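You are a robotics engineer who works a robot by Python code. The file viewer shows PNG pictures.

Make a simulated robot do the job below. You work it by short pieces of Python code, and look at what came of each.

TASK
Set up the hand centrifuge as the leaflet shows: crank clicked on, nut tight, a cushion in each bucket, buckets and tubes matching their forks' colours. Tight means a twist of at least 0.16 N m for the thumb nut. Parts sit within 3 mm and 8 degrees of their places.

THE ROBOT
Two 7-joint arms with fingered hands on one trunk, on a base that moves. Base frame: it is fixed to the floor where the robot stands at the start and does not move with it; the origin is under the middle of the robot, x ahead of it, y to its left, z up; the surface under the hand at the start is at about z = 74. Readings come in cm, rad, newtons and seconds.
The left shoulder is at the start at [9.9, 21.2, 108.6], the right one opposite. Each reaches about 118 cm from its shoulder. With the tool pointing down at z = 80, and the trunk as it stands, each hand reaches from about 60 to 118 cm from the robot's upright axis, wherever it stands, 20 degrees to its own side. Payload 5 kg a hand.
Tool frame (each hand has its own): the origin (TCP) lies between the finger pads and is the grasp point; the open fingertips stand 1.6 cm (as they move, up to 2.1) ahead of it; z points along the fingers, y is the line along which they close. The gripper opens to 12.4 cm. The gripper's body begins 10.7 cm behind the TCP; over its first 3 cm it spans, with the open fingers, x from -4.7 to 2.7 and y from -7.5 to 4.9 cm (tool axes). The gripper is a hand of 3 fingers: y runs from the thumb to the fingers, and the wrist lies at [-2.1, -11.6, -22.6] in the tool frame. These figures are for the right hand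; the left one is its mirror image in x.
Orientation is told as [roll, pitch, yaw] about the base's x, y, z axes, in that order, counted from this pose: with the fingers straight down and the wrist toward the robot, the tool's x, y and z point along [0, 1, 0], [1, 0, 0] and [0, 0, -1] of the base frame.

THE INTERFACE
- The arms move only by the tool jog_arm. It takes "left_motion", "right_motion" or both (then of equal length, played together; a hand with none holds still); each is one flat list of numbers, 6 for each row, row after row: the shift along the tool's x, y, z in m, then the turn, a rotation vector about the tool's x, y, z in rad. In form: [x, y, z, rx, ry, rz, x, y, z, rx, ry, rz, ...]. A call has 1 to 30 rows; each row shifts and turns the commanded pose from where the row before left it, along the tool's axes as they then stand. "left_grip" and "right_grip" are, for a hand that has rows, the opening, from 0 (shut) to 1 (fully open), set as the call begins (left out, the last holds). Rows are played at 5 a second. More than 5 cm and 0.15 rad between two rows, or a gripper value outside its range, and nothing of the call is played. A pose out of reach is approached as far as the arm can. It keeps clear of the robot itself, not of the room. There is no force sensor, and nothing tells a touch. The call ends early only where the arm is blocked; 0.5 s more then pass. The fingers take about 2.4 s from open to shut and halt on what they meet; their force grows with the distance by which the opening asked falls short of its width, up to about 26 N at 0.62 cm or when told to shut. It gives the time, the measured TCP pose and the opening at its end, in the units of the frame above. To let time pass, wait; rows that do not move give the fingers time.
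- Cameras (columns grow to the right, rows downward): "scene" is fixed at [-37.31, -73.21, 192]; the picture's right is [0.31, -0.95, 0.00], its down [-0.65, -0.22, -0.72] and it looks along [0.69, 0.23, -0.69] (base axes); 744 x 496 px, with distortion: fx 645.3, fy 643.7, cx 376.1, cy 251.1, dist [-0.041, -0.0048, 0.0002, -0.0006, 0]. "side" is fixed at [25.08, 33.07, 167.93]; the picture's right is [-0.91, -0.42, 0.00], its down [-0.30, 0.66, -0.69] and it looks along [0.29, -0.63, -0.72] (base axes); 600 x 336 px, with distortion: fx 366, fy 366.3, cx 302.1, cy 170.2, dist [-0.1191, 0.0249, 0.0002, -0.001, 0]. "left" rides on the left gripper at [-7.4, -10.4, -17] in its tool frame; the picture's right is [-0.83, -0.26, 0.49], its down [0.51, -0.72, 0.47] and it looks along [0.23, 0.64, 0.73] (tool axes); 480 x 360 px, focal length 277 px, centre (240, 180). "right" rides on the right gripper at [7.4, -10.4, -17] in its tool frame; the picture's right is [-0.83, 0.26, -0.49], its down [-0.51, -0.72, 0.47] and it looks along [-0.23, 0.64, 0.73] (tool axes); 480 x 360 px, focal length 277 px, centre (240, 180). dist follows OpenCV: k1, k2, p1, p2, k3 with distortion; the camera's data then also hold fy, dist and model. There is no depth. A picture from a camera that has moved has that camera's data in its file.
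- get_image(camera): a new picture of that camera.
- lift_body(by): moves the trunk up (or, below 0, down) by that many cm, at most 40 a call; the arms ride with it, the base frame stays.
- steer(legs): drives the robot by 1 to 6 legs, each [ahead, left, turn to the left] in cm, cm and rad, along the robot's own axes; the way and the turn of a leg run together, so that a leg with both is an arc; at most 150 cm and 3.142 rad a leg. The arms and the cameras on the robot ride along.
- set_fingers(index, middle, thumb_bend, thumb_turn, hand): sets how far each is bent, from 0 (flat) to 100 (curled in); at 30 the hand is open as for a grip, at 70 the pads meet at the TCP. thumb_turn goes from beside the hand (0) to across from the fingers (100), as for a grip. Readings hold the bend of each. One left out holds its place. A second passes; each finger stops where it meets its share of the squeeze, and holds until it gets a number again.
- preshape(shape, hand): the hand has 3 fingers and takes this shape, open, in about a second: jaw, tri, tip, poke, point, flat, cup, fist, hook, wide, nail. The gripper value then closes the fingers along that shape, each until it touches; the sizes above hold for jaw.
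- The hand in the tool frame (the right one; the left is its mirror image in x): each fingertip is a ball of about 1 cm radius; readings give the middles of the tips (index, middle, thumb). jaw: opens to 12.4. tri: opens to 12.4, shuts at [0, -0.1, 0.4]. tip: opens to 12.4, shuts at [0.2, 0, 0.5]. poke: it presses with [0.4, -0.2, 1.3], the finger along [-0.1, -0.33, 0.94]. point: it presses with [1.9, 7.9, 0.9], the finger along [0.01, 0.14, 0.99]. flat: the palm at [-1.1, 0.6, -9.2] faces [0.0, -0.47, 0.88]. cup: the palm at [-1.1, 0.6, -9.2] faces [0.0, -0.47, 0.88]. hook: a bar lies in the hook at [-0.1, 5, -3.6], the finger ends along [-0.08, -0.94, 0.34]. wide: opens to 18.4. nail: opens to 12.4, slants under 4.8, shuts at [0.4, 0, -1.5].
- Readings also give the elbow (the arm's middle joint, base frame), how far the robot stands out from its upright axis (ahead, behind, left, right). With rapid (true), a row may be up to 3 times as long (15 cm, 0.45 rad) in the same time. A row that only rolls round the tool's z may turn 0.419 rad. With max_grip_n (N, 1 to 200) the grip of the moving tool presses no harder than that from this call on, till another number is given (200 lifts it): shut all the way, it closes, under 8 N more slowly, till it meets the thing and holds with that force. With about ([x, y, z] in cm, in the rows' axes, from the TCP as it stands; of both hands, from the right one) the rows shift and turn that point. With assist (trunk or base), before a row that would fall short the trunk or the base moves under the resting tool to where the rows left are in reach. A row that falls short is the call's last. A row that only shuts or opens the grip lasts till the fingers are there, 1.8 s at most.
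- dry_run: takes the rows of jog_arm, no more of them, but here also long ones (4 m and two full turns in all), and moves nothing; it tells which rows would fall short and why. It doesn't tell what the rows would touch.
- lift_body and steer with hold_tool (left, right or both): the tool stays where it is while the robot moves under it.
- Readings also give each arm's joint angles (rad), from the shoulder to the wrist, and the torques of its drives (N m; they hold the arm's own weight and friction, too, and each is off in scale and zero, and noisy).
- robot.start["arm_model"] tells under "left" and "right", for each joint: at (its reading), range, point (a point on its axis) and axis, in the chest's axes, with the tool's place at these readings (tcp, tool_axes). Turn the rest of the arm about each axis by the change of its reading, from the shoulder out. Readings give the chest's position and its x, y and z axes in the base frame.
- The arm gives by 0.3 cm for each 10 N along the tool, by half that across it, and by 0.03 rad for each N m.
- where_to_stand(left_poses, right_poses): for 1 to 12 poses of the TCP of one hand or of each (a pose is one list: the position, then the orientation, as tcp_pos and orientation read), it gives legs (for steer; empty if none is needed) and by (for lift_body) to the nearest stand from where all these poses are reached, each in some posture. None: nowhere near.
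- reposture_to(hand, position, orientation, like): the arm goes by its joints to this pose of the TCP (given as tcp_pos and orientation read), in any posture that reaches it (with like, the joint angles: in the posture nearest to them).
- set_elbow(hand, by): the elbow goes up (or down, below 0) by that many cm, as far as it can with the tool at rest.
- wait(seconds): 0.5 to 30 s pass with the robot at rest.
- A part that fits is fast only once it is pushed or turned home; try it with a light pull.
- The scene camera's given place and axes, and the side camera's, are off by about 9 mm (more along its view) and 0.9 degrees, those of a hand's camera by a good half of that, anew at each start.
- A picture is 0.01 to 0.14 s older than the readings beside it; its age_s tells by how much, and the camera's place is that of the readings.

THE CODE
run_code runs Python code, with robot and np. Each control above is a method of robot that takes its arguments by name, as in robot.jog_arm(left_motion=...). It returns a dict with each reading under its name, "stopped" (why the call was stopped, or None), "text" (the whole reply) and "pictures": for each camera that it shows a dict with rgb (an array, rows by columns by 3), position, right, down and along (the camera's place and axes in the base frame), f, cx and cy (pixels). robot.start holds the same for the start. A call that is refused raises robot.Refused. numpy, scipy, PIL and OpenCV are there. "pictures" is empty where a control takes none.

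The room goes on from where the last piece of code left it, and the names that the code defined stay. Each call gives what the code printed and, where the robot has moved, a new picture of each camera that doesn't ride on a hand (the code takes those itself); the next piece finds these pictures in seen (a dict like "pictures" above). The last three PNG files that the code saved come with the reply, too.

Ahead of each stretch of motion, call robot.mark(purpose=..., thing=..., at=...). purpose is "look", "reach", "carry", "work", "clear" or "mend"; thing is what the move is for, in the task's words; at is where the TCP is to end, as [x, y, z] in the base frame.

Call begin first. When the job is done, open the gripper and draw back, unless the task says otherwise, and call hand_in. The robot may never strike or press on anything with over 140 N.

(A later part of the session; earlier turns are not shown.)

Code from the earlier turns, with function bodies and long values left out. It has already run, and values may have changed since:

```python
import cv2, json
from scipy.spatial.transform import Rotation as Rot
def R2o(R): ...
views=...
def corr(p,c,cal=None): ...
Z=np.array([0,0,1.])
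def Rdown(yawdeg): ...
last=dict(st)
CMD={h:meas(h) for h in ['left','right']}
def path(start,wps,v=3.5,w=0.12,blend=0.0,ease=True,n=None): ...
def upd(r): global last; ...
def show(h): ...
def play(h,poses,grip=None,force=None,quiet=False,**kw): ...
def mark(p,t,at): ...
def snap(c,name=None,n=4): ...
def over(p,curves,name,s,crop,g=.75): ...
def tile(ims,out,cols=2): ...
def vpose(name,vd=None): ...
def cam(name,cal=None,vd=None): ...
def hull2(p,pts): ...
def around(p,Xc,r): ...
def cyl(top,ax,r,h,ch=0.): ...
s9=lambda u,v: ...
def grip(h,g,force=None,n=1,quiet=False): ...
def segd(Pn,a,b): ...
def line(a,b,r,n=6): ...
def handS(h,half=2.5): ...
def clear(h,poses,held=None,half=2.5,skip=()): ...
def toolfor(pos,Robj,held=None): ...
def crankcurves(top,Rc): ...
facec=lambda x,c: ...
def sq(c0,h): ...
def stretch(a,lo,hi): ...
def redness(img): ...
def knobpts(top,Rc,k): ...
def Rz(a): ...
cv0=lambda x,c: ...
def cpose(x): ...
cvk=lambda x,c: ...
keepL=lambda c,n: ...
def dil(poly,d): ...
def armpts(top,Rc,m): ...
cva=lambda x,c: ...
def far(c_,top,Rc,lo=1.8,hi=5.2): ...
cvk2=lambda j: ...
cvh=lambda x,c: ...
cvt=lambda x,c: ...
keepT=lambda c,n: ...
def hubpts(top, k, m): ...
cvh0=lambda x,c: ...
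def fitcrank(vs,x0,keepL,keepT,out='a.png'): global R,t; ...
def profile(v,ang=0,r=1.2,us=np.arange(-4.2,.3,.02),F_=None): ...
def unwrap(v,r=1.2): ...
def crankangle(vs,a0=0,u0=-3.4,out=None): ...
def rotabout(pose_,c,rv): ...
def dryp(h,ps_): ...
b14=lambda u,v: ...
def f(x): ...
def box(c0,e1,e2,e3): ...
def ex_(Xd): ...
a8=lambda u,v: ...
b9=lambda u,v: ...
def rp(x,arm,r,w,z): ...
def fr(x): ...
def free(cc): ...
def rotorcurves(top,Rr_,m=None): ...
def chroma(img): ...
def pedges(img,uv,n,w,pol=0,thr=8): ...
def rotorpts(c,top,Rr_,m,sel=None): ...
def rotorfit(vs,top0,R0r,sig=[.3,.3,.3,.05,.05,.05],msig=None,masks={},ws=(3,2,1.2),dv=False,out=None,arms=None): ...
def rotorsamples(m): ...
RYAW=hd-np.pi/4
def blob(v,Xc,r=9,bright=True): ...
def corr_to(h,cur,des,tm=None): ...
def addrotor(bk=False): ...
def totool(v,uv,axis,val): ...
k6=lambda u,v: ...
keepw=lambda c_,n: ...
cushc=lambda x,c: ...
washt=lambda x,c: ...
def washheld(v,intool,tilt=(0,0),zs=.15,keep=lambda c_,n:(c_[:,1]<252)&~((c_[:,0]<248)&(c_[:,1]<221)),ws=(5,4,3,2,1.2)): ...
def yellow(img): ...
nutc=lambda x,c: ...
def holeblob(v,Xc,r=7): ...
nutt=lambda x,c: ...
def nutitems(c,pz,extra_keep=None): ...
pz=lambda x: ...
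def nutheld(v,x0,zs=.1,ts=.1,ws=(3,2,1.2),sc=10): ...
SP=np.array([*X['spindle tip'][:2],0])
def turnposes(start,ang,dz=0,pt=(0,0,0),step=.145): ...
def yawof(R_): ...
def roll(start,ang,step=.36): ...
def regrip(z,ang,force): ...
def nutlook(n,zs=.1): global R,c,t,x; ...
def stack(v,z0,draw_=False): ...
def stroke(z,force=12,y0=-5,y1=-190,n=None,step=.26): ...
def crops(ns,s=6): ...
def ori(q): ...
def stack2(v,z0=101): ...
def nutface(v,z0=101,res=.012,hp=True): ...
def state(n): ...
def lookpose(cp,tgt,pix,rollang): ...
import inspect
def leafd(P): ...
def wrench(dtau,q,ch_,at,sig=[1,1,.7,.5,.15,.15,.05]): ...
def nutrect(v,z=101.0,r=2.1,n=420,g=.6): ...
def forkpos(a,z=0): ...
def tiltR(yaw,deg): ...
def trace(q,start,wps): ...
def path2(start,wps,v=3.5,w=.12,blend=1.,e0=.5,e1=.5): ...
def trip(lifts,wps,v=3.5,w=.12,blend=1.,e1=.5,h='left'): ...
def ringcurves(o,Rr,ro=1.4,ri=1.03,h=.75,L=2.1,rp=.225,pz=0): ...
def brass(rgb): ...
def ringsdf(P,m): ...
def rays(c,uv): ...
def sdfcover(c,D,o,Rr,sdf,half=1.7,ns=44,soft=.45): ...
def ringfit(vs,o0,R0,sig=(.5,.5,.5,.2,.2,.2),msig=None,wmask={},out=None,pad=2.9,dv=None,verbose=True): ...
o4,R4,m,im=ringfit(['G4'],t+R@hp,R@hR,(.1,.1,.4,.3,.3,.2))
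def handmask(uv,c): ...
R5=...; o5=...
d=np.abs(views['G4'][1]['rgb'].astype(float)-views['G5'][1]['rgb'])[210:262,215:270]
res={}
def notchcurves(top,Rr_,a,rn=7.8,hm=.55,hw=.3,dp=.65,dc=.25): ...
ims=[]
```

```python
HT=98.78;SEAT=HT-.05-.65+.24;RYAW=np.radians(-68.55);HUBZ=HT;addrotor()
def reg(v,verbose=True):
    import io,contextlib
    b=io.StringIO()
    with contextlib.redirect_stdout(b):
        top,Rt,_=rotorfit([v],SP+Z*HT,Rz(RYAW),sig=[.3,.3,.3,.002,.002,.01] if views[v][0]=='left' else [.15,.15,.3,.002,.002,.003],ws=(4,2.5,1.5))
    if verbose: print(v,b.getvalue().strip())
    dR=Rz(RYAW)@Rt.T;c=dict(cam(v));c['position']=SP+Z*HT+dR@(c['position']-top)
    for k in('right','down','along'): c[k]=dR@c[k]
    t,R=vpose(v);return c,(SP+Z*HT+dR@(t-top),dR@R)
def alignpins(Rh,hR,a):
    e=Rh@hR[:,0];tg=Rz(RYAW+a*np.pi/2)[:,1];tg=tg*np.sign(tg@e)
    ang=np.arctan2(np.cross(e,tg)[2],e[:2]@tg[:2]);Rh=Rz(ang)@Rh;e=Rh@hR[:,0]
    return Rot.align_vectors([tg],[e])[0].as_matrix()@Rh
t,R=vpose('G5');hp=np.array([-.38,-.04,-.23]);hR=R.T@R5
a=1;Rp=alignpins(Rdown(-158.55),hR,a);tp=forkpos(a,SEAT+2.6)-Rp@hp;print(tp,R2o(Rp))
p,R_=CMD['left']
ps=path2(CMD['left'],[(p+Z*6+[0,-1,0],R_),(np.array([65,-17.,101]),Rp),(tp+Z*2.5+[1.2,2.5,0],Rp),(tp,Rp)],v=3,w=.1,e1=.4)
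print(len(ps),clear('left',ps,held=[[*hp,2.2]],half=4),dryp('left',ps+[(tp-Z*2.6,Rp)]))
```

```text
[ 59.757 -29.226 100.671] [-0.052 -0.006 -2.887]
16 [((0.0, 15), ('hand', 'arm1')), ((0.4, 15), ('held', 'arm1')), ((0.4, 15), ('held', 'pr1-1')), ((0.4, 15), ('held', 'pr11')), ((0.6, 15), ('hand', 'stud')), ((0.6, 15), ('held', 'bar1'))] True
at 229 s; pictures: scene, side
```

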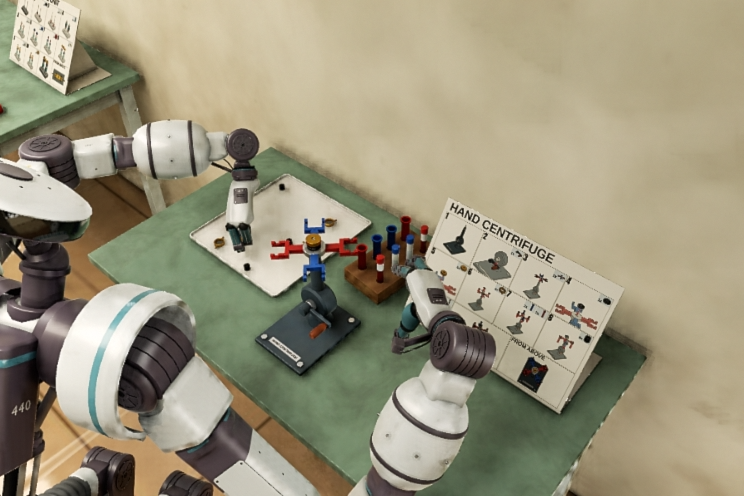

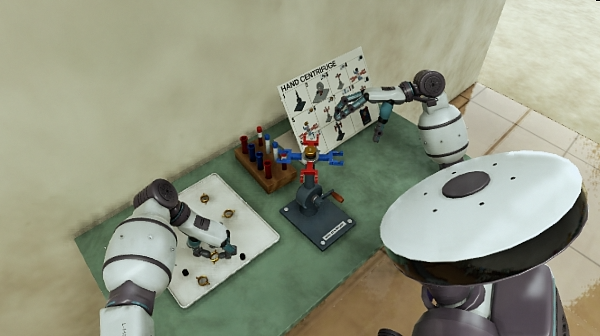

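```python
mark('carry','ring',tp-Z*2.6)
play('left',ps)
snap('left','G6',n=6);snap('right','R10',n=10)
cL,(t,R)=reg('G6');cR,_=reg('R10')
o0=t+R@hp;R0=R@hR
tile([over(cL,notchcurves(SP+Z*HT,Rz(RYAW),a)+ringcurves(o0,R0),None,8,around(cL,o0-Z,55),g=.6),over(cR,ringcurves(o0,R0),None,8,around(cR,o0-Rz(RYAW)[:,1]*3,55),g=.6)],'a.png')
```

```text
left t 232.6 pos [ 59.76 -29.21 100.93] err [0.003 0.016 0.259] rot err deg [ 0.147 -0.155  0.263] w 1.99 
  tips [[-0.51, 1.87, -1.39], [1.2, -0.42, -6.87], [-0.26, -2.4, -1.59]] bend [73.0, 100.0, 50.0, 100.0] 
  q [2.402, -0.124, -1.527, 1.145, 2.4, -1.71, -1.501] elb [55.95, 11.83, 118.48] chest [8.27, 0.02, 109.87] 
  tau [39.44, -1.2, 23.23, -4.31, 1.4, -0.21, 0.19]
G6 rotor [ 52.525 -31.81   98.922] tilt deg [0.05  0.277] yaw -68.29355761332297 sd [0.025 0.013 0.032] [0.139 0.107 0.071] n [np.int64(197)] rest [-0.295] res 0.1924485595844371
R10 rotor [ 52.311 -31.91   98.792] tilt deg [ 0.222 -0.036] yaw -68.75424234404532 sd [0.057 0.054 0.019] [0.055 0.086 0.172] n [np.int64(215)] rest [-0.044] res 0.21502498875359555
at 233 s; pictures: scene, side, a.png
```

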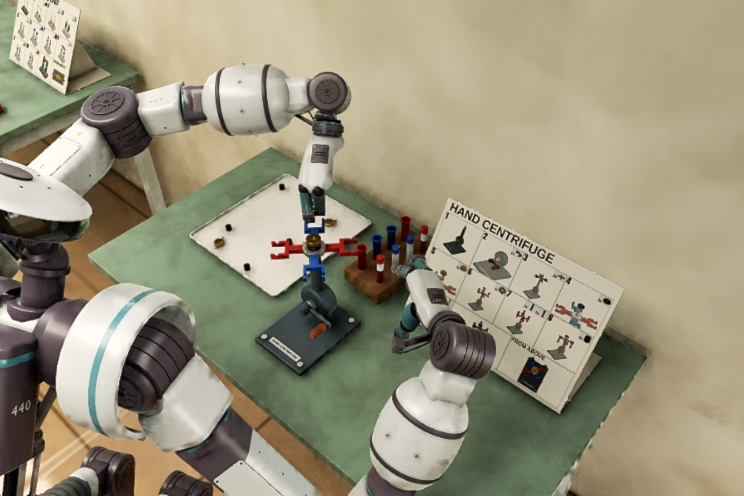

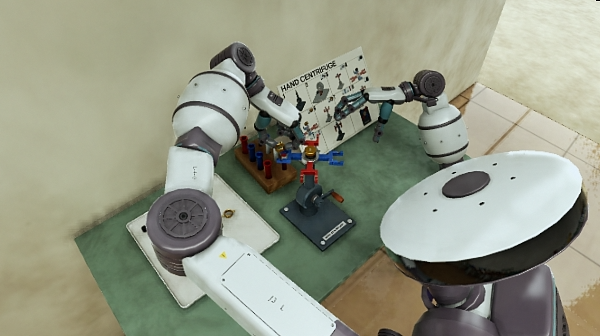

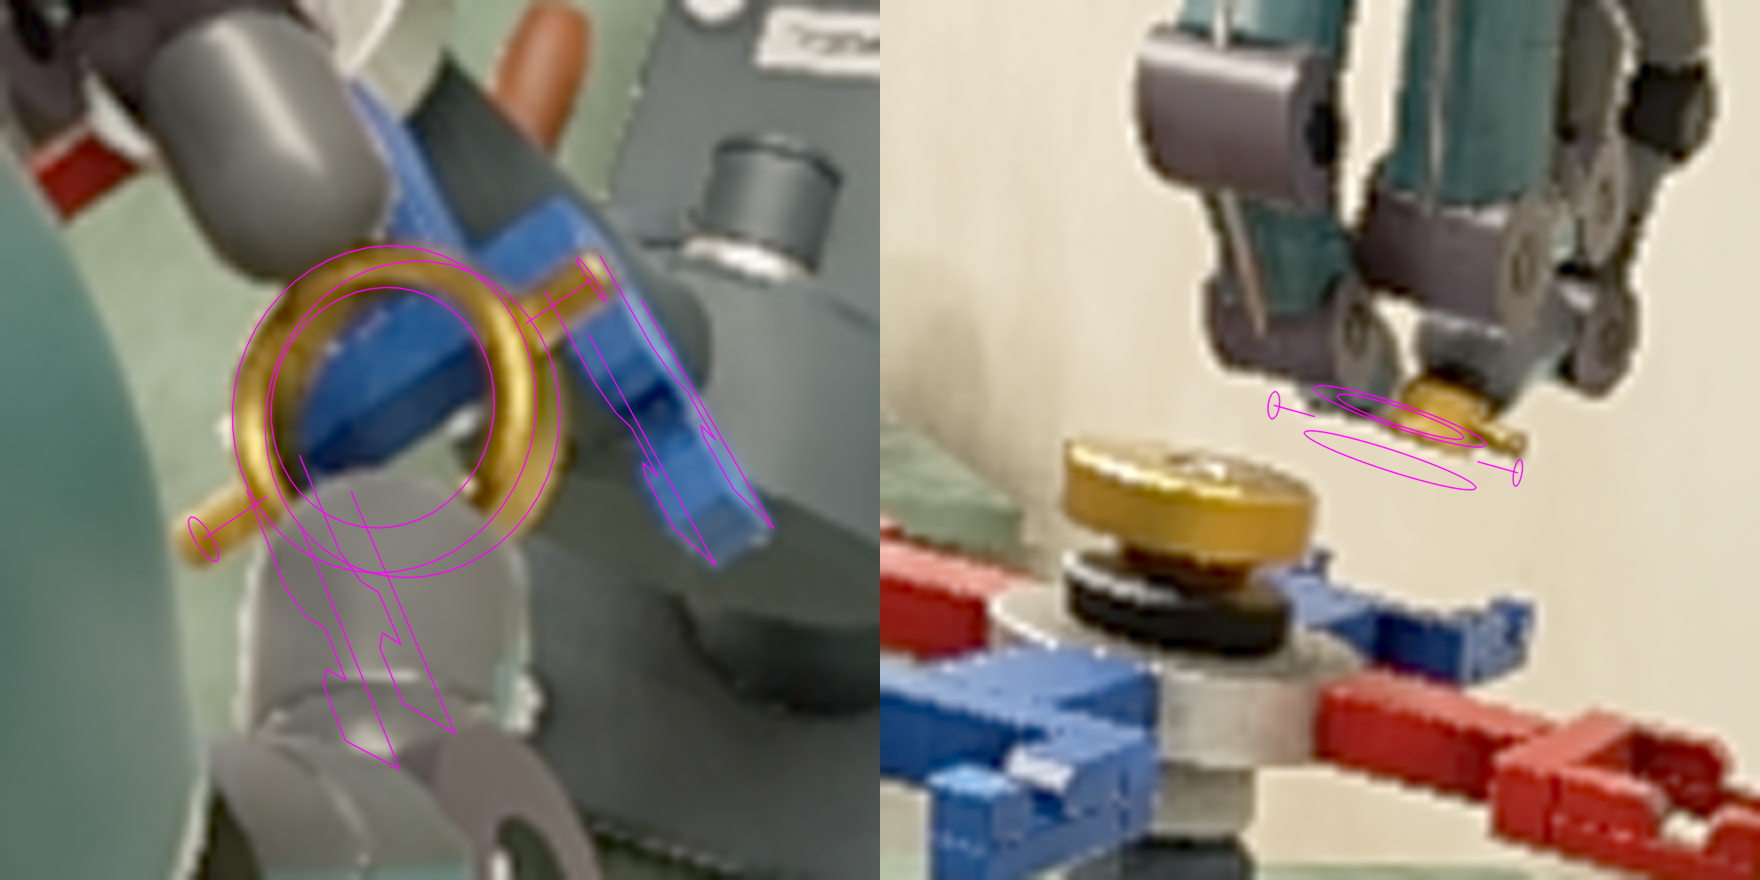

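```python
src=inspect.getsource(ringfit).replace("w=wmask[v](uv,c) if (isinstance(v,str) and v in wmask) else np.ones(len(uv))","w=wmask[len(Ds)](uv,c) if len(Ds) in wmask else np.ones(len(uv))")
exec(src)
def greymask(uv,c,nut=True):
    a=c['rgb'].astype(float);b=brass(c['rgb']);L=a.mean(2);sat=(a.max(2)-a.min(2))/(a.max(2)+10)
    m=((b<.15)&(L<135)&(sat<.3)).astype(np.uint8);m=cv2.morphologyEx(m,cv2.MORPH_OPEN,np.ones((3,3),np.uint8));m=cv2.dilate(m,np.ones((2,2),np.uint8))
    h=hull2(c,cyl(SP+Z*101.15,Z,1.85,1.9));mm=np.zeros_like(m);cv2.fillPoly(mm,[np.round(h).astype(np.int32)],1)
    return 1.-np.maximum(m,mm)[uv[:,1],uv[:,0]]
o6,R6,m,im=ringfit([cL,cR],o0+Z*.35+(cL['position']-o0)*[1,1,0]*.02,R0,(.3,.3,.4,.2,.2,.1),wmask={0:greymask,1:greymask},out='a.png')
F=Rz(RYAW+a*np.pi/2)
print('in tool',R.T@(o6-t),'fork frame',F.T@(o6-forkpos(a,SEAT)),'pin',F.T@R6[:,0],'hand',t,CMD['left'][0],vpose('G6')[0])
```

```text
ring [ 59.857 -28.437 101.652] head -70.8 pin slope -3.7 tilt -15.4 sd [0.012 0.011 0.018] [0.758 0.634 0.383] 
in tool [-0.578 -0.383 -0.795] fork frame [0.297 0.337 3.332] pin [-0.039 -0.997 -0.065] hand [ 59.62  -29.048 100.825] [ 59.757 -29.226 100.671] [ 59.69  -29.104 100.948]
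at 233 s; pictures: a.png
```

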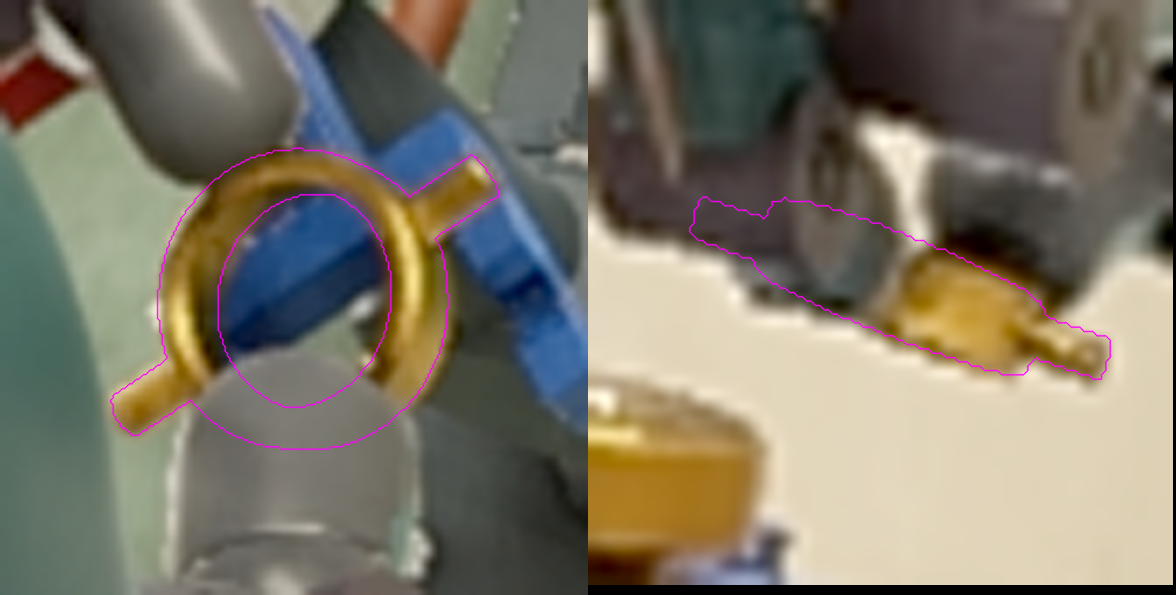

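```python
def ringgoal(o,Rr,a,dz,dtilt=0,k=1.):
    """command that puts the ring (now at o,Rr) dz over its seat, pins level and along the notches; dtilt>0 raises the inner side"""
    F=Rz(RYAW+a*np.pi/2);e=Rr[:,0];tg=F[:,1]*np.sign(F[:,1]@e)
    dR=Rot.from_rotvec(F[:,1]*np.radians(dtilt)).as_matrix()@Rot.from_rotvec(k*Rot.align_vectors([tg],[e])[0].as_rotvec()).as_matrix()
    return corr_to('left',(o,Rr),(forkpos(a,SEAT+dz),dR@Rr))
def ringlook(a,hp,hR,sig=(.2,.2,.3,.1,.1,.1)):
    n=len(views);vl,vr='G%d'%n,'R%d'%n;snap('left',vl,n=6);snap('right',vr,n=10)
    cL,(t,R)=reg(vl);cR,_=reg(vr)
    o,Rr,m,im=ringfit([cL,cR],t+R@hp,R@hR,sig,wmask={0:greymask,1:greymask})
    F=Rz(RYAW+a*np.pi/2);e=F.T@Rr[:,0];e*=np.sign(e[1]);n_=F.T@Rr[:,2]
    print('in tool',R.T@(o-t),'FORK frame',F.T@(o-forkpos(a,SEAT)),'pin yaw %.1f slope %.1f, outer side down %.1f'%(np.degrees(-e[0]),np.degrees(e[2]),np.degrees(np.arcsin(n_[0]))),'hand err',vpose(vl)[0]-CMD['left'][0])
    nc=notchcurves(SP+Z*HT,Rz(RYAW),a)
    tile(im+[over(cL,[],None,8,around(cL,o,48),g=.6),over(cR,[],None,8,around(cR,o+Z*1,48),g=.6)],'a.png')
    return o,Rr,R.T@(o-t),R.T@Rr
hp=R.T@(o6-t);hR=R.T@R6
goal=ringgoal(o6,R6,a,1.15,4,.8);print(goal[0],R2o(goal[1]))
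play('left',path(CMD['left'],[goal],v=.8,w=.04))
o7,R7,hp,hR=ringlook(a,hp,hR)
```

```text
[ 59.599 -29.701  98.552] [-3.065  0.192 -2.471]
left t 233.6 pos [ 59.56 -29.61  98.7 ] err [-0.039  0.091  0.148] rot err deg [-157.506  -80.906  -11.719] w 1.99 
  tips [[-0.51, 1.87, -1.39], [1.2, -0.42, -6.87], [-0.26, -2.4, -1.59]] bend [73.0, 100.0, 50.0, 100.0] 
  q [2.34, -0.094, -1.503, 1.173, 2.398, -1.646, -1.511] elb [56.86, 13.0, 115.79] chest [8.28, 0.03, 109.87] 
  tau [39.46, -2.13, 22.96, -3.5, 1.62, 0.1, 0.11]
G106 rotor [ 52.474 -31.701  99.023] tilt deg [ 0.004 -0.014] yaw -68.60820609362766 sd [0.3   0.3   0.061] [0.116 0.115 0.577] n [np.int64(10)] rest [0.001] res 0.19793031745722317
R106 rotor [ 52.284 -31.853  98.683] tilt deg [-10.597  -0.545] yaw -68.79581975114068 sd [0.229 0.241 0.048] [0.102 0.245 0.184] n [np.int64(174)] rest [-0.338] res 0.4531142118727616
ring [ 59.861 -28.424  98.008] head -132.9 pin slope 76.5 tilt 10.9 sd [0.028 0.101 0.014] [0.974 0.702 0.395] 
in tool [-0.649 -0.55  -1.052] FORK frame [ 0.305  0.348 -0.312] pin yaw -12.1 slope -55.7, outer side down 9.7 hand err [-0.002  0.042  0.152]
at 234 s; pictures: scene, side, a.png
```

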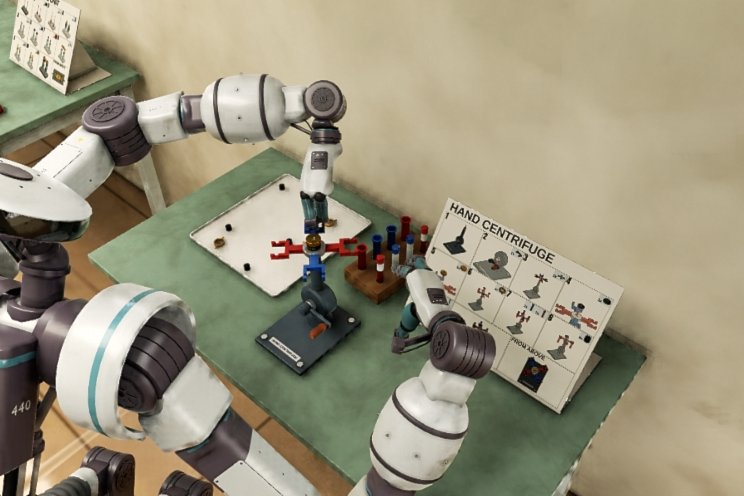

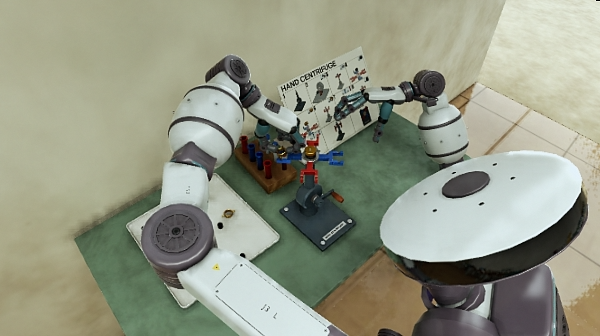

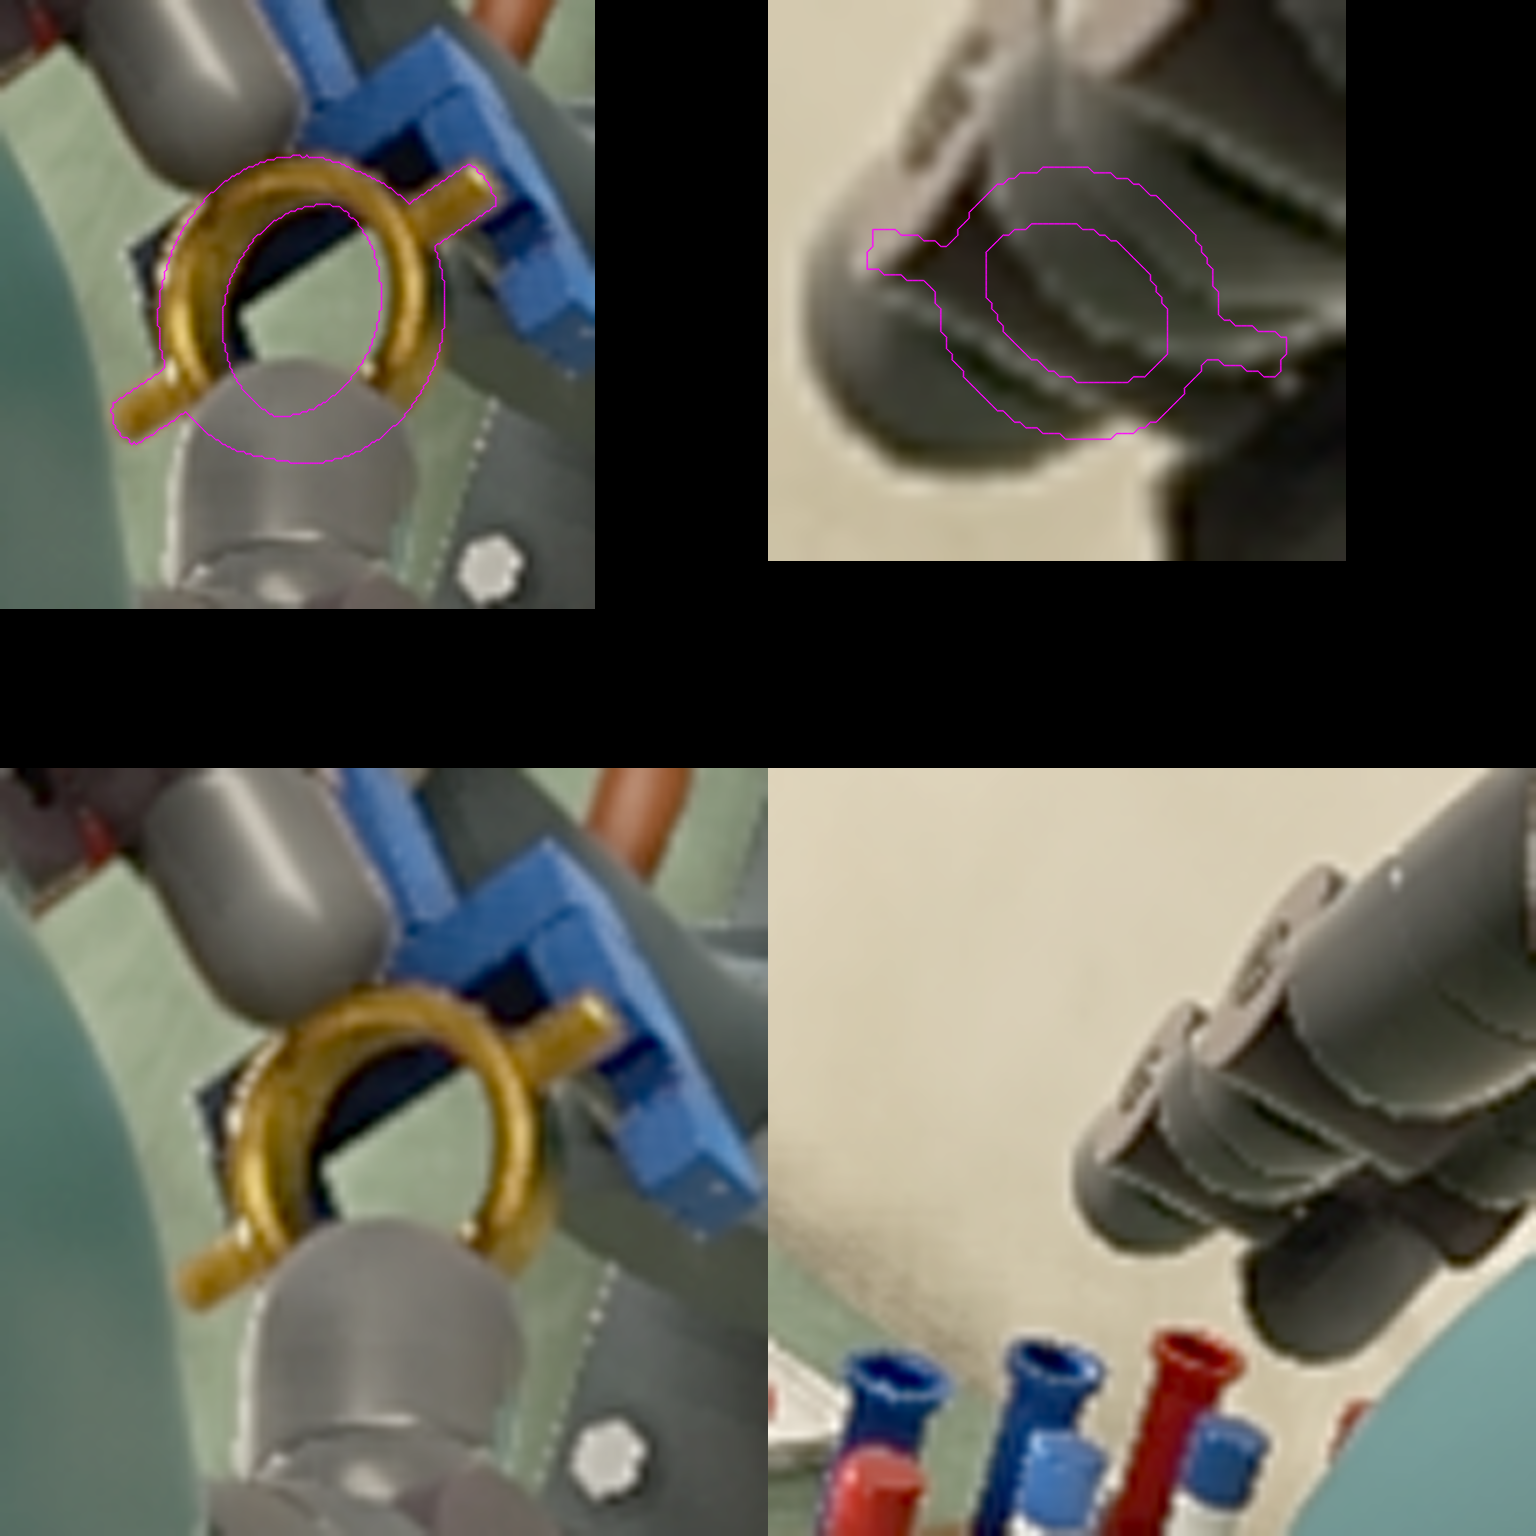

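```python
import types,builtins
def used():
    out={}
    for n,f in list(globals().items()):
        if isinstance(f,types.FunctionType) and f.__globals__ is globals():
            cs=[f.__code__]
            while cs:
                c_=cs.pop();cs+=[k for k in c_.co_consts if isinstance(k,types.CodeType)]
                import dis
                for i in dis.get_instructions(c_):
                    if i.opname=='LOAD_GLOBAL' and i.argval in globals() and not isinstance(globals()[i.argval],(types.FunctionType,types.ModuleType,type)): out.setdefault(i.argval,set()).add(n)
    return out
for k,v in used().items(): print(k,sorted(v)[:8])
```

```text
robot ['avg', 'dry', 'dryp', 'mark', 'play', 'snap']
R0 ['R2o', 'o2R']
CAL ['BA', 'corr']
obs ['BA', 'setobs']
views ['BA', 'cam', 'fused', 'reg', 'ringlook', 'rotorfit', 'snap']
tipobs ['BA']
VD ['BA', 'vpose']
X ['BA', 'notarm']
SIG ['BA']
level ['BA']
plumb ['BA']
AM ['best', 'fk_chest', 'ik']
st ['best']
rng ['best']
last ['meas', 'show', 'state', 'stroke', 'upd']
CMD ['corr_to', 'dry', 'dryp', 'go', 'grip', 'nutlook', 'play', 'regrip']
LOG ['upd']
MP ['campose', 'lookpose', 'tool_from_cam']
MR ['campose', 'lookpose', 'tool_from_cam']
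c ['fr']
rc ['fr']
Z ['_rs', 'addrotor', 'cushc', 'cvh0', 'forkpos', 'greymask', 'notarm', 'nutc']
a_ ['notarm']
OBST ['addrotor', 'clear']
HELD ['toolfor']
U ['crankangle', 'facec', 'fitcrank', 'profile', 'spc', 'unwrap']
V ['crankangle', 'ex_', 'fitcrank', 'spc', 'sq']
hub0 ['cv0', 'cva']
t ['cpose', 'fitcrank', 'nutlook']
R ['cpose', 'fitcrank', 'nutlook']
HELD0 ['cpose']
KN ['crankangle', 'cvk', 'cvk2']
AR ['fitcrank']
SF ['fitcrank', 'nutlook']
HM ['crankangle', 'fitcrank']
F ['crankangle', 'fitcrank', 'profile', 'unwrap']
Rcf ['crankangle']
cr ['b14']
RM ['rotorcurves', 'rotorfit']
HAND ['free']
_rc ['rotorsamples']
RYAW ['addrotor', 'alignpins', 'forkpos', 'reg', 'ringgoal', 'ringlook']
SP ['addrotor', 'forkpos', 'greymask', 'nutface', 'nutlook', 'nutrect', 'reg', 'regrip']
HUBZ ['addrotor']
NR ['nutface', 'nutheld', 'nutt', 'stack', 'stack2']
NH ['nutface', 'nutheld', 'nutt', 'stack', 'stack2']
NHO ['nutface', 'nutheld', 'stack', 'stack2']
NZ ['nutlook']
x ['nutlook']
STK ['stroke']
LB ['leafd']
NR_ ['forkpos']
ch ['trace']
RG ['ringfit']
HT ['reg', 'ringlook']
SEAT ['ringgoal', 'ringlook']
at 234 s; pictures: none, as the robot has not moved
```

```python
Rbad2=R0.copy();Rtrue=np.array([[0,1,0],[1,0,0],[0,0,-1.]]).T
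Rbad1=Rot.from_euler('xyz',[0.0,-0.001,0.002]).as_matrix()@Rtrue
def o2R(o,B=Rtrue.copy()): return Rot.from_euler('xyz',o).as_matrix()@B
def R2o(R,B=Rtrue.copy()): return Rot.from_matrix(R@B.T).as_euler('xyz')
ks=list(views);i1=ks.index('R1')
for k in ks[i1:]:
    c_,p_,m_=views[k]
    if m_ is not None:
        B=Rbad2 if k in('G106','R106') else Rbad1
        views[k]=(c_,p_,(m_[0],m_[1]@B.T@Rtrue))
print(R2o(CMD['left'][1]),last['left_orientation'],R2o(views['G106'][2][1]))
src=inspect.getsource(ringlook).replace("sig=(.2,.2,.3,.1,.1,.1)):","sig=(.2,.2,.3,.1,.1,.1),n=None):").replace("n=len(views);vl,vr='G%d'%n,'R%d'%n;snap('left',vl,n=6);snap('right',vr,n=10)","new=n is None;n=n or len(views);vl,vr='G%d'%n,'R%d'%n\n    if new: snap('left',vl,n=6);snap('right',vr,n=10)")
exec(src)
cL,(t,R)=reg('G6');cR,_=reg('R10')
o6,R6,m,im=ringfit([cL,cR],o6,R6,(.3,.3,.4,.2,.2,.1),wmask={0:greymask,1:greymask});hp=R.T@(o6-t);hR=R.T@R6;print(hp)
o7,R7,hp,hR=ringlook(a,hp,hR,n=106)
```

```text
[ 0.005 -0.071 -2.854] [0.007, -0.071, -2.854] [ 0.007 -0.071 -2.854]
G6 rotor [ 52.521 -31.803  98.914] tilt deg [0.041 0.273] yaw -68.34343467703059 sd [0.025 0.013 0.032] [0.138 0.104 0.069] n [np.int64(198)] rest [-0.296] res 0.18348292172588326
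R10 rotor [ 52.326 -31.917  98.79 ] tilt deg [ 0.274 -0.056] yaw -68.76511548771805 sd [0.057 0.054 0.019] [0.056 0.088 0.175] n [np.int64(211)] rest [-0.041] res 0.21210359357194256
ring [ 59.857 -28.439 101.653] head -70.9 pin slope -3.7 tilt -15.6 sd [0.012 0.011 0.018] [0.765 0.617 0.386] 
[-0.577 -0.38  -0.79 ]
G106 rotor [ 52.438 -31.718  98.677] tilt deg [0.273 0.042] yaw -68.58848274070318 sd [0.033 0.017 0.033] [0.089 0.143 0.083] n [np.int64(193)] rest [-0.152] res 0.23144932725226186
R106 rotor [ 52.333 -31.908  98.774] tilt deg [ 0.23  -0.046] yaw -68.64212901161974 sd [0.053 0.05  0.018] [0.058 0.086 0.149] n [np.int64(193)] rest [-0.07] res 0.21056706672081746
ring [ 59.837 -29.     99.553] head -71.4 pin slope -3.9 tilt -16.4 sd [0.014 0.014 0.019] [0.777 0.523 0.34 ] 
in tool [-0.549 -0.362 -0.74 ] FORK frame [ 0.072 -0.179  1.233] pin yaw -2.8 slope 3.9, outer side down 16.2 hand err [-0.002  0.042  0.152]
at 234 s; pictures: a.png
```

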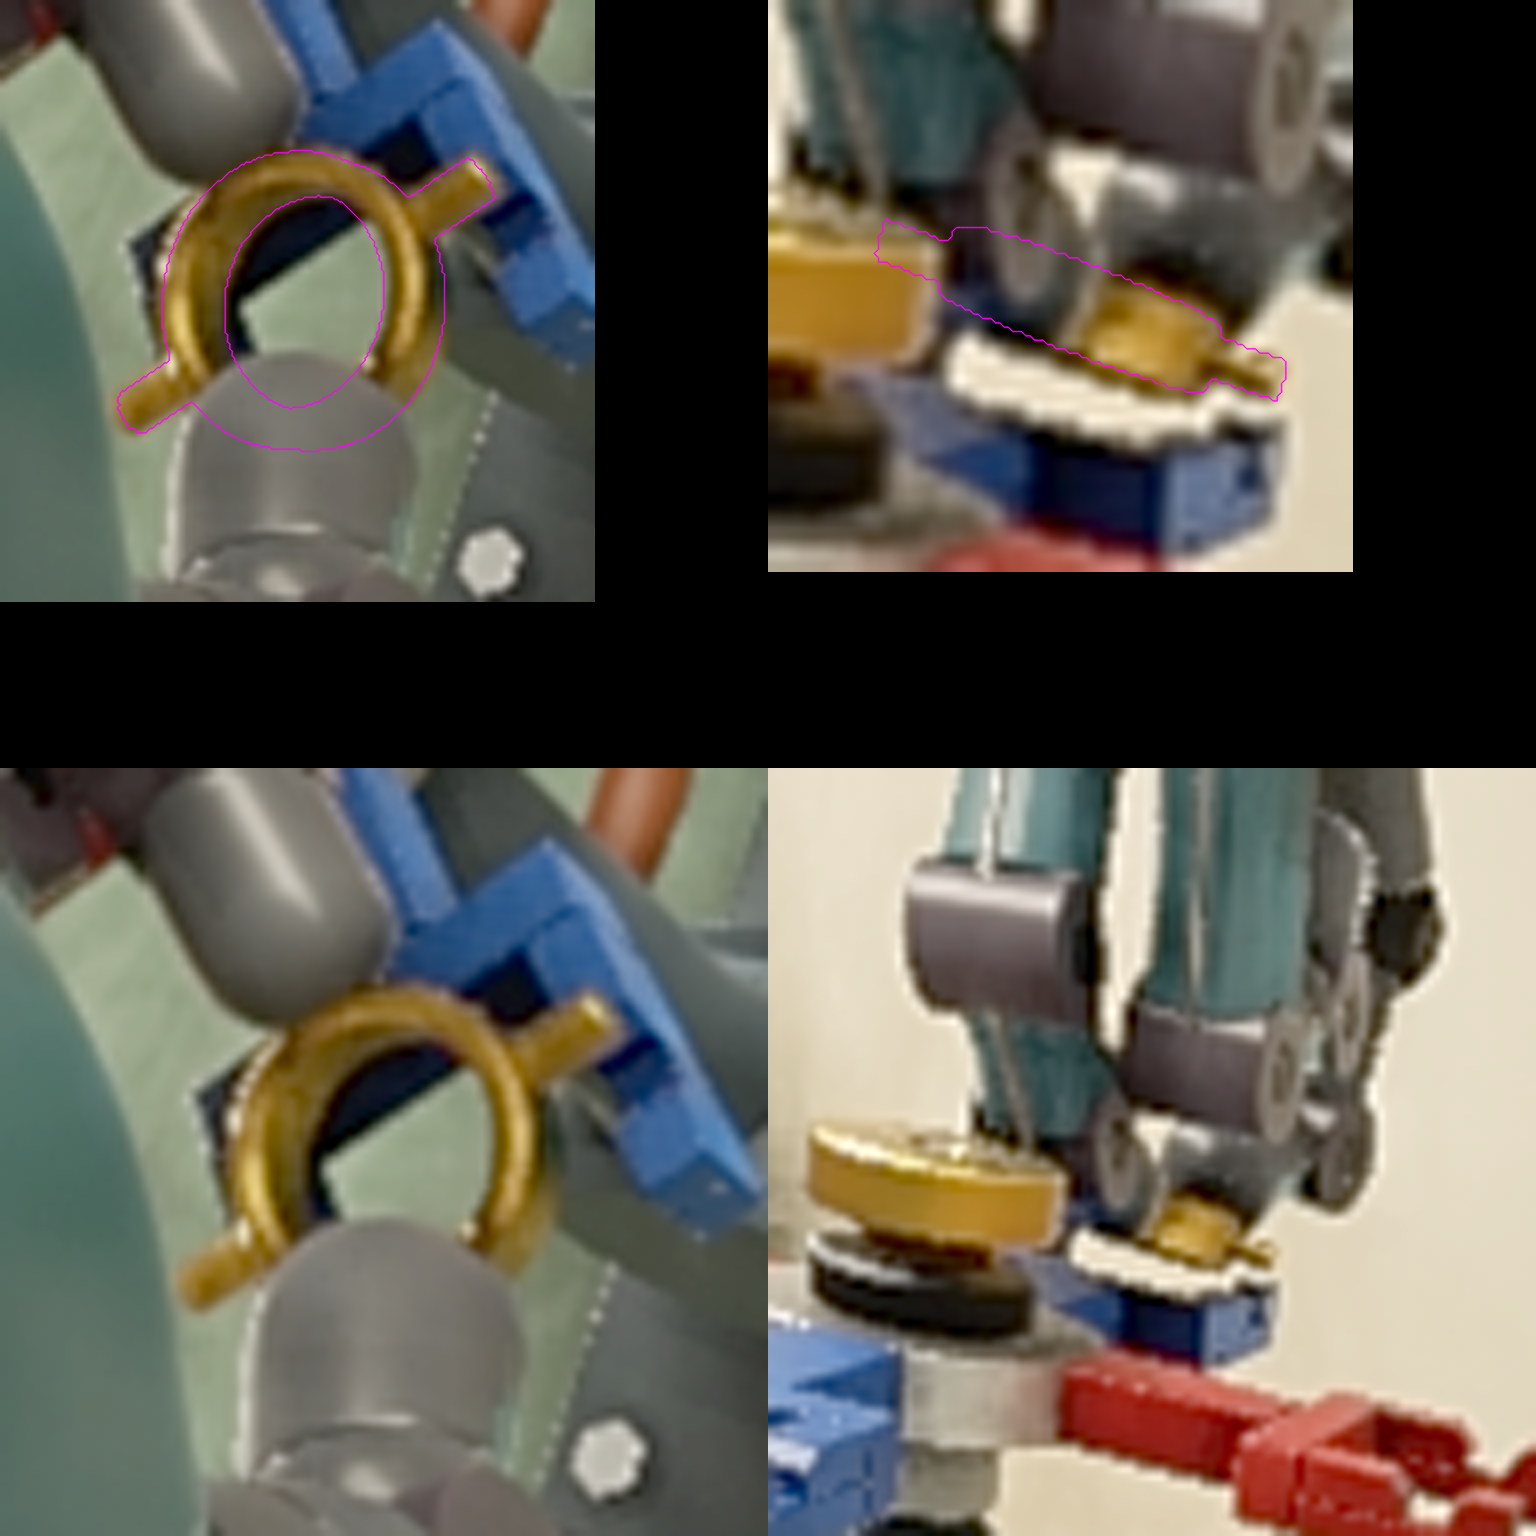

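```python
goal=ringgoal(o7,R7,a,.45,0,.3);goal=(goal[0]-Rz(RYAW+a*np.pi/2)[:,1]*.03,goal[1]);print(goal[0]-CMD['left'][0])
p,R_=CMD['left'];d=goal[0]-p
play('left',[(p+d*[.7,.7,.25],goal[1]),(p+d*[1,1,.6],goal[1]),goal])
o7,R7,hp,hR=ringlook(a,hp,hR)
```

```text
[-0.106  0.092 -0.773]
left t 234.6 pos [ 59.64 -29.72  98.11] err [ 0.148 -0.111  0.331] rot err deg [-0.112  0.095  0.314] w 2.02 
  tips [[-0.44, 1.84, -1.53], [1.2, -0.42, -6.87], [-0.26, -2.4, -1.59]] bend [73.0, 100.0, 50.0, 100.0] 
  q [2.327, -0.075, -1.499, 1.203, 2.384, -1.613, -1.503] elb [57.06, 13.91, 114.93] chest [8.23, 0.01, 109.88] 
  tau [37.77, -2.1, 22.67, -3.03, 1.3, -0.19, 0.33]
G108 rotor [ 52.522 -31.79   98.786] tilt deg [1.071 0.622] yaw -68.29439475561429 sd [0.03  0.016 0.028] [0.126 0.137 0.076] n [np.int64(189)] rest [-0.144] res 0.1781388967898202
R108 rotor [ 52.453 -31.818  98.737] tilt deg [0.991 0.484] yaw -68.67863277396096 sd [0.057 0.05  0.019] [0.067 0.093 0.169] n [np.int64(203)] rest [-0.071] res 0.25797411270155884
ring [ 59.771 -28.849  99.09 ] head -71.6 pin slope -4.7 tilt -14.7 sd [0.016 0.017 0.024] [0.825 0.636 0.367] 
in tool [-0.613 -0.464 -0.881] FORK frame [ 0.066 -0.014  0.77 ] pin yaw -3.1 slope 4.7, outer side down 14.5 hand err [ 0.038 -0.048  0.32 ]
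at 235 s; pictures: scene, side, a.png
```

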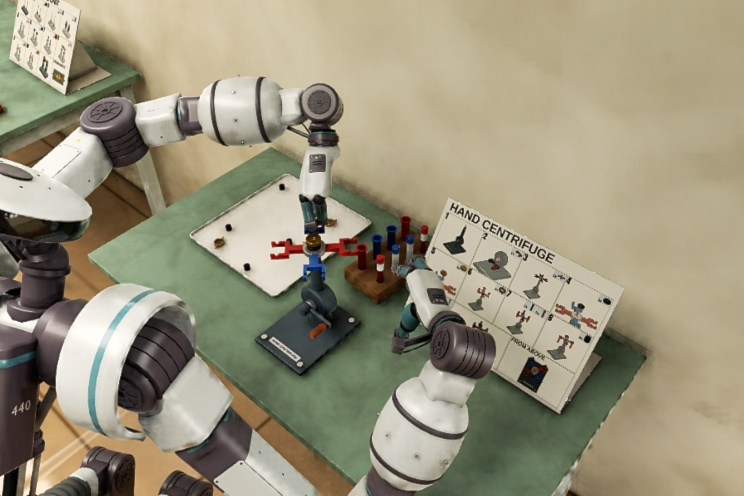

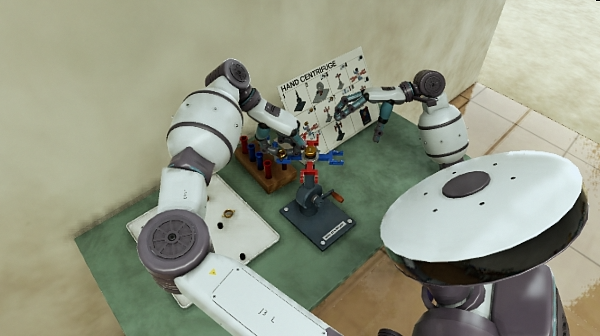

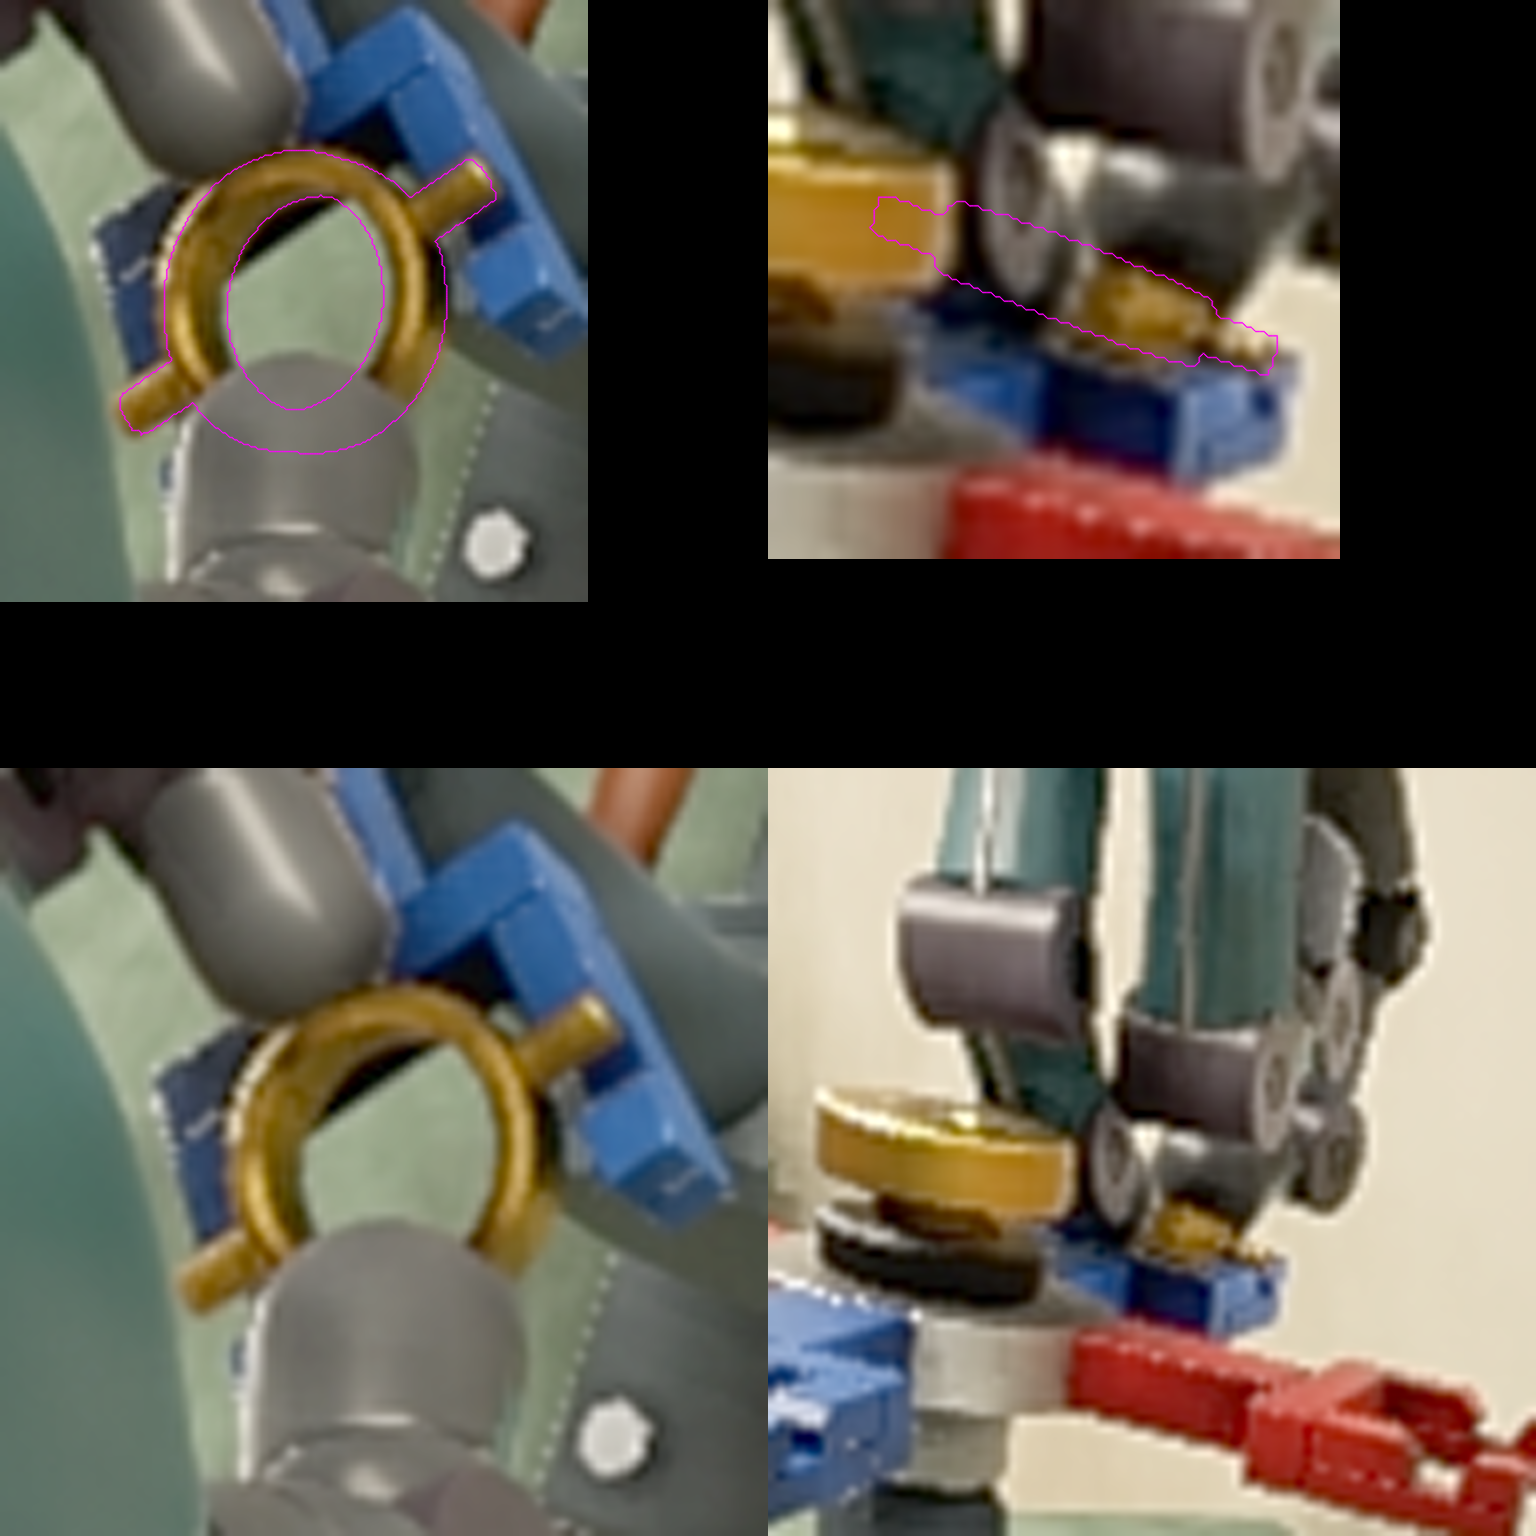

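```python
p,R_=CMD['left']
mark('clear','ring',p+Z*2)
play('left',[(p+Z*.1,R_)]*3,grip=3.2/12.4,force=200)
snap('left','G7',n=6);snap('right','R11',n=10)
cL,(t,R)=reg('G7');cR,_=reg('R11');F=Rz(RYAW+a*np.pi/2)
o8,R8,m,im=ringfit([cL,cR],forkpos(a,SEAT),F@Rz(-np.pi/2)@Rot.from_rotvec([-.15,0,0]).as_matrix(),(.1,.1,.1,.4,.02,.02),wmask={0:greymask,1:greymask})
print(F.T@(o8-forkpos(a,SEAT)))
tile(im+[over(cL,[],None,8,around(cL,o8,48),g=.6),over(cR,[],None,8,around(cR,o8+Z*1,48),g=.6)],'a.png')
```

```text
left t 235.6 pos [ 59.64 -29.71  98.13] err [ 0.148 -0.101  0.251] rot err deg [-0.112  0.095  0.199] w 3.03 
  tips [[-0.45, 2.21, -1.47], [1.2, -0.42, -6.87], [-0.27, -2.85, -1.65]] bend [71.0, 100.0, 50.0, 100.0] 
  q [2.327, -0.075, -1.499, 1.204, 2.384, -1.613, -1.503] elb [57.06, 13.91, 114.93] chest [8.25, 0.01, 109.87] 
  tau [40.33, -3.97, 22.9, -3.5, 1.36, 0.05, 0.18]
G7 rotor [ 52.501 -31.792  98.796] tilt deg [0.985 0.581] yaw -68.60801415539983 sd [0.03  0.017 0.028] [0.131 0.14  0.076] n [np.int64(184)] rest [-0.164] res 0.19501666307339222
R11 rotor [ 52.41  -31.823  98.754] tilt deg [0.954 0.211] yaw -68.64004519430635 sd [0.054 0.05  0.018] [0.062 0.085 0.15 ] n [np.int64(202)] rest [-0.045] res 0.21386439862472378
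ring [ 59.895 -28.701  98.837] head -69.4 pin slope -0.5 tilt -11.7 sd [0.015 0.016 0.022] [0.818 0.695 0.432] 
[0.236 0.078 0.517]
at 236 s; pictures: scene, side, a.png
```

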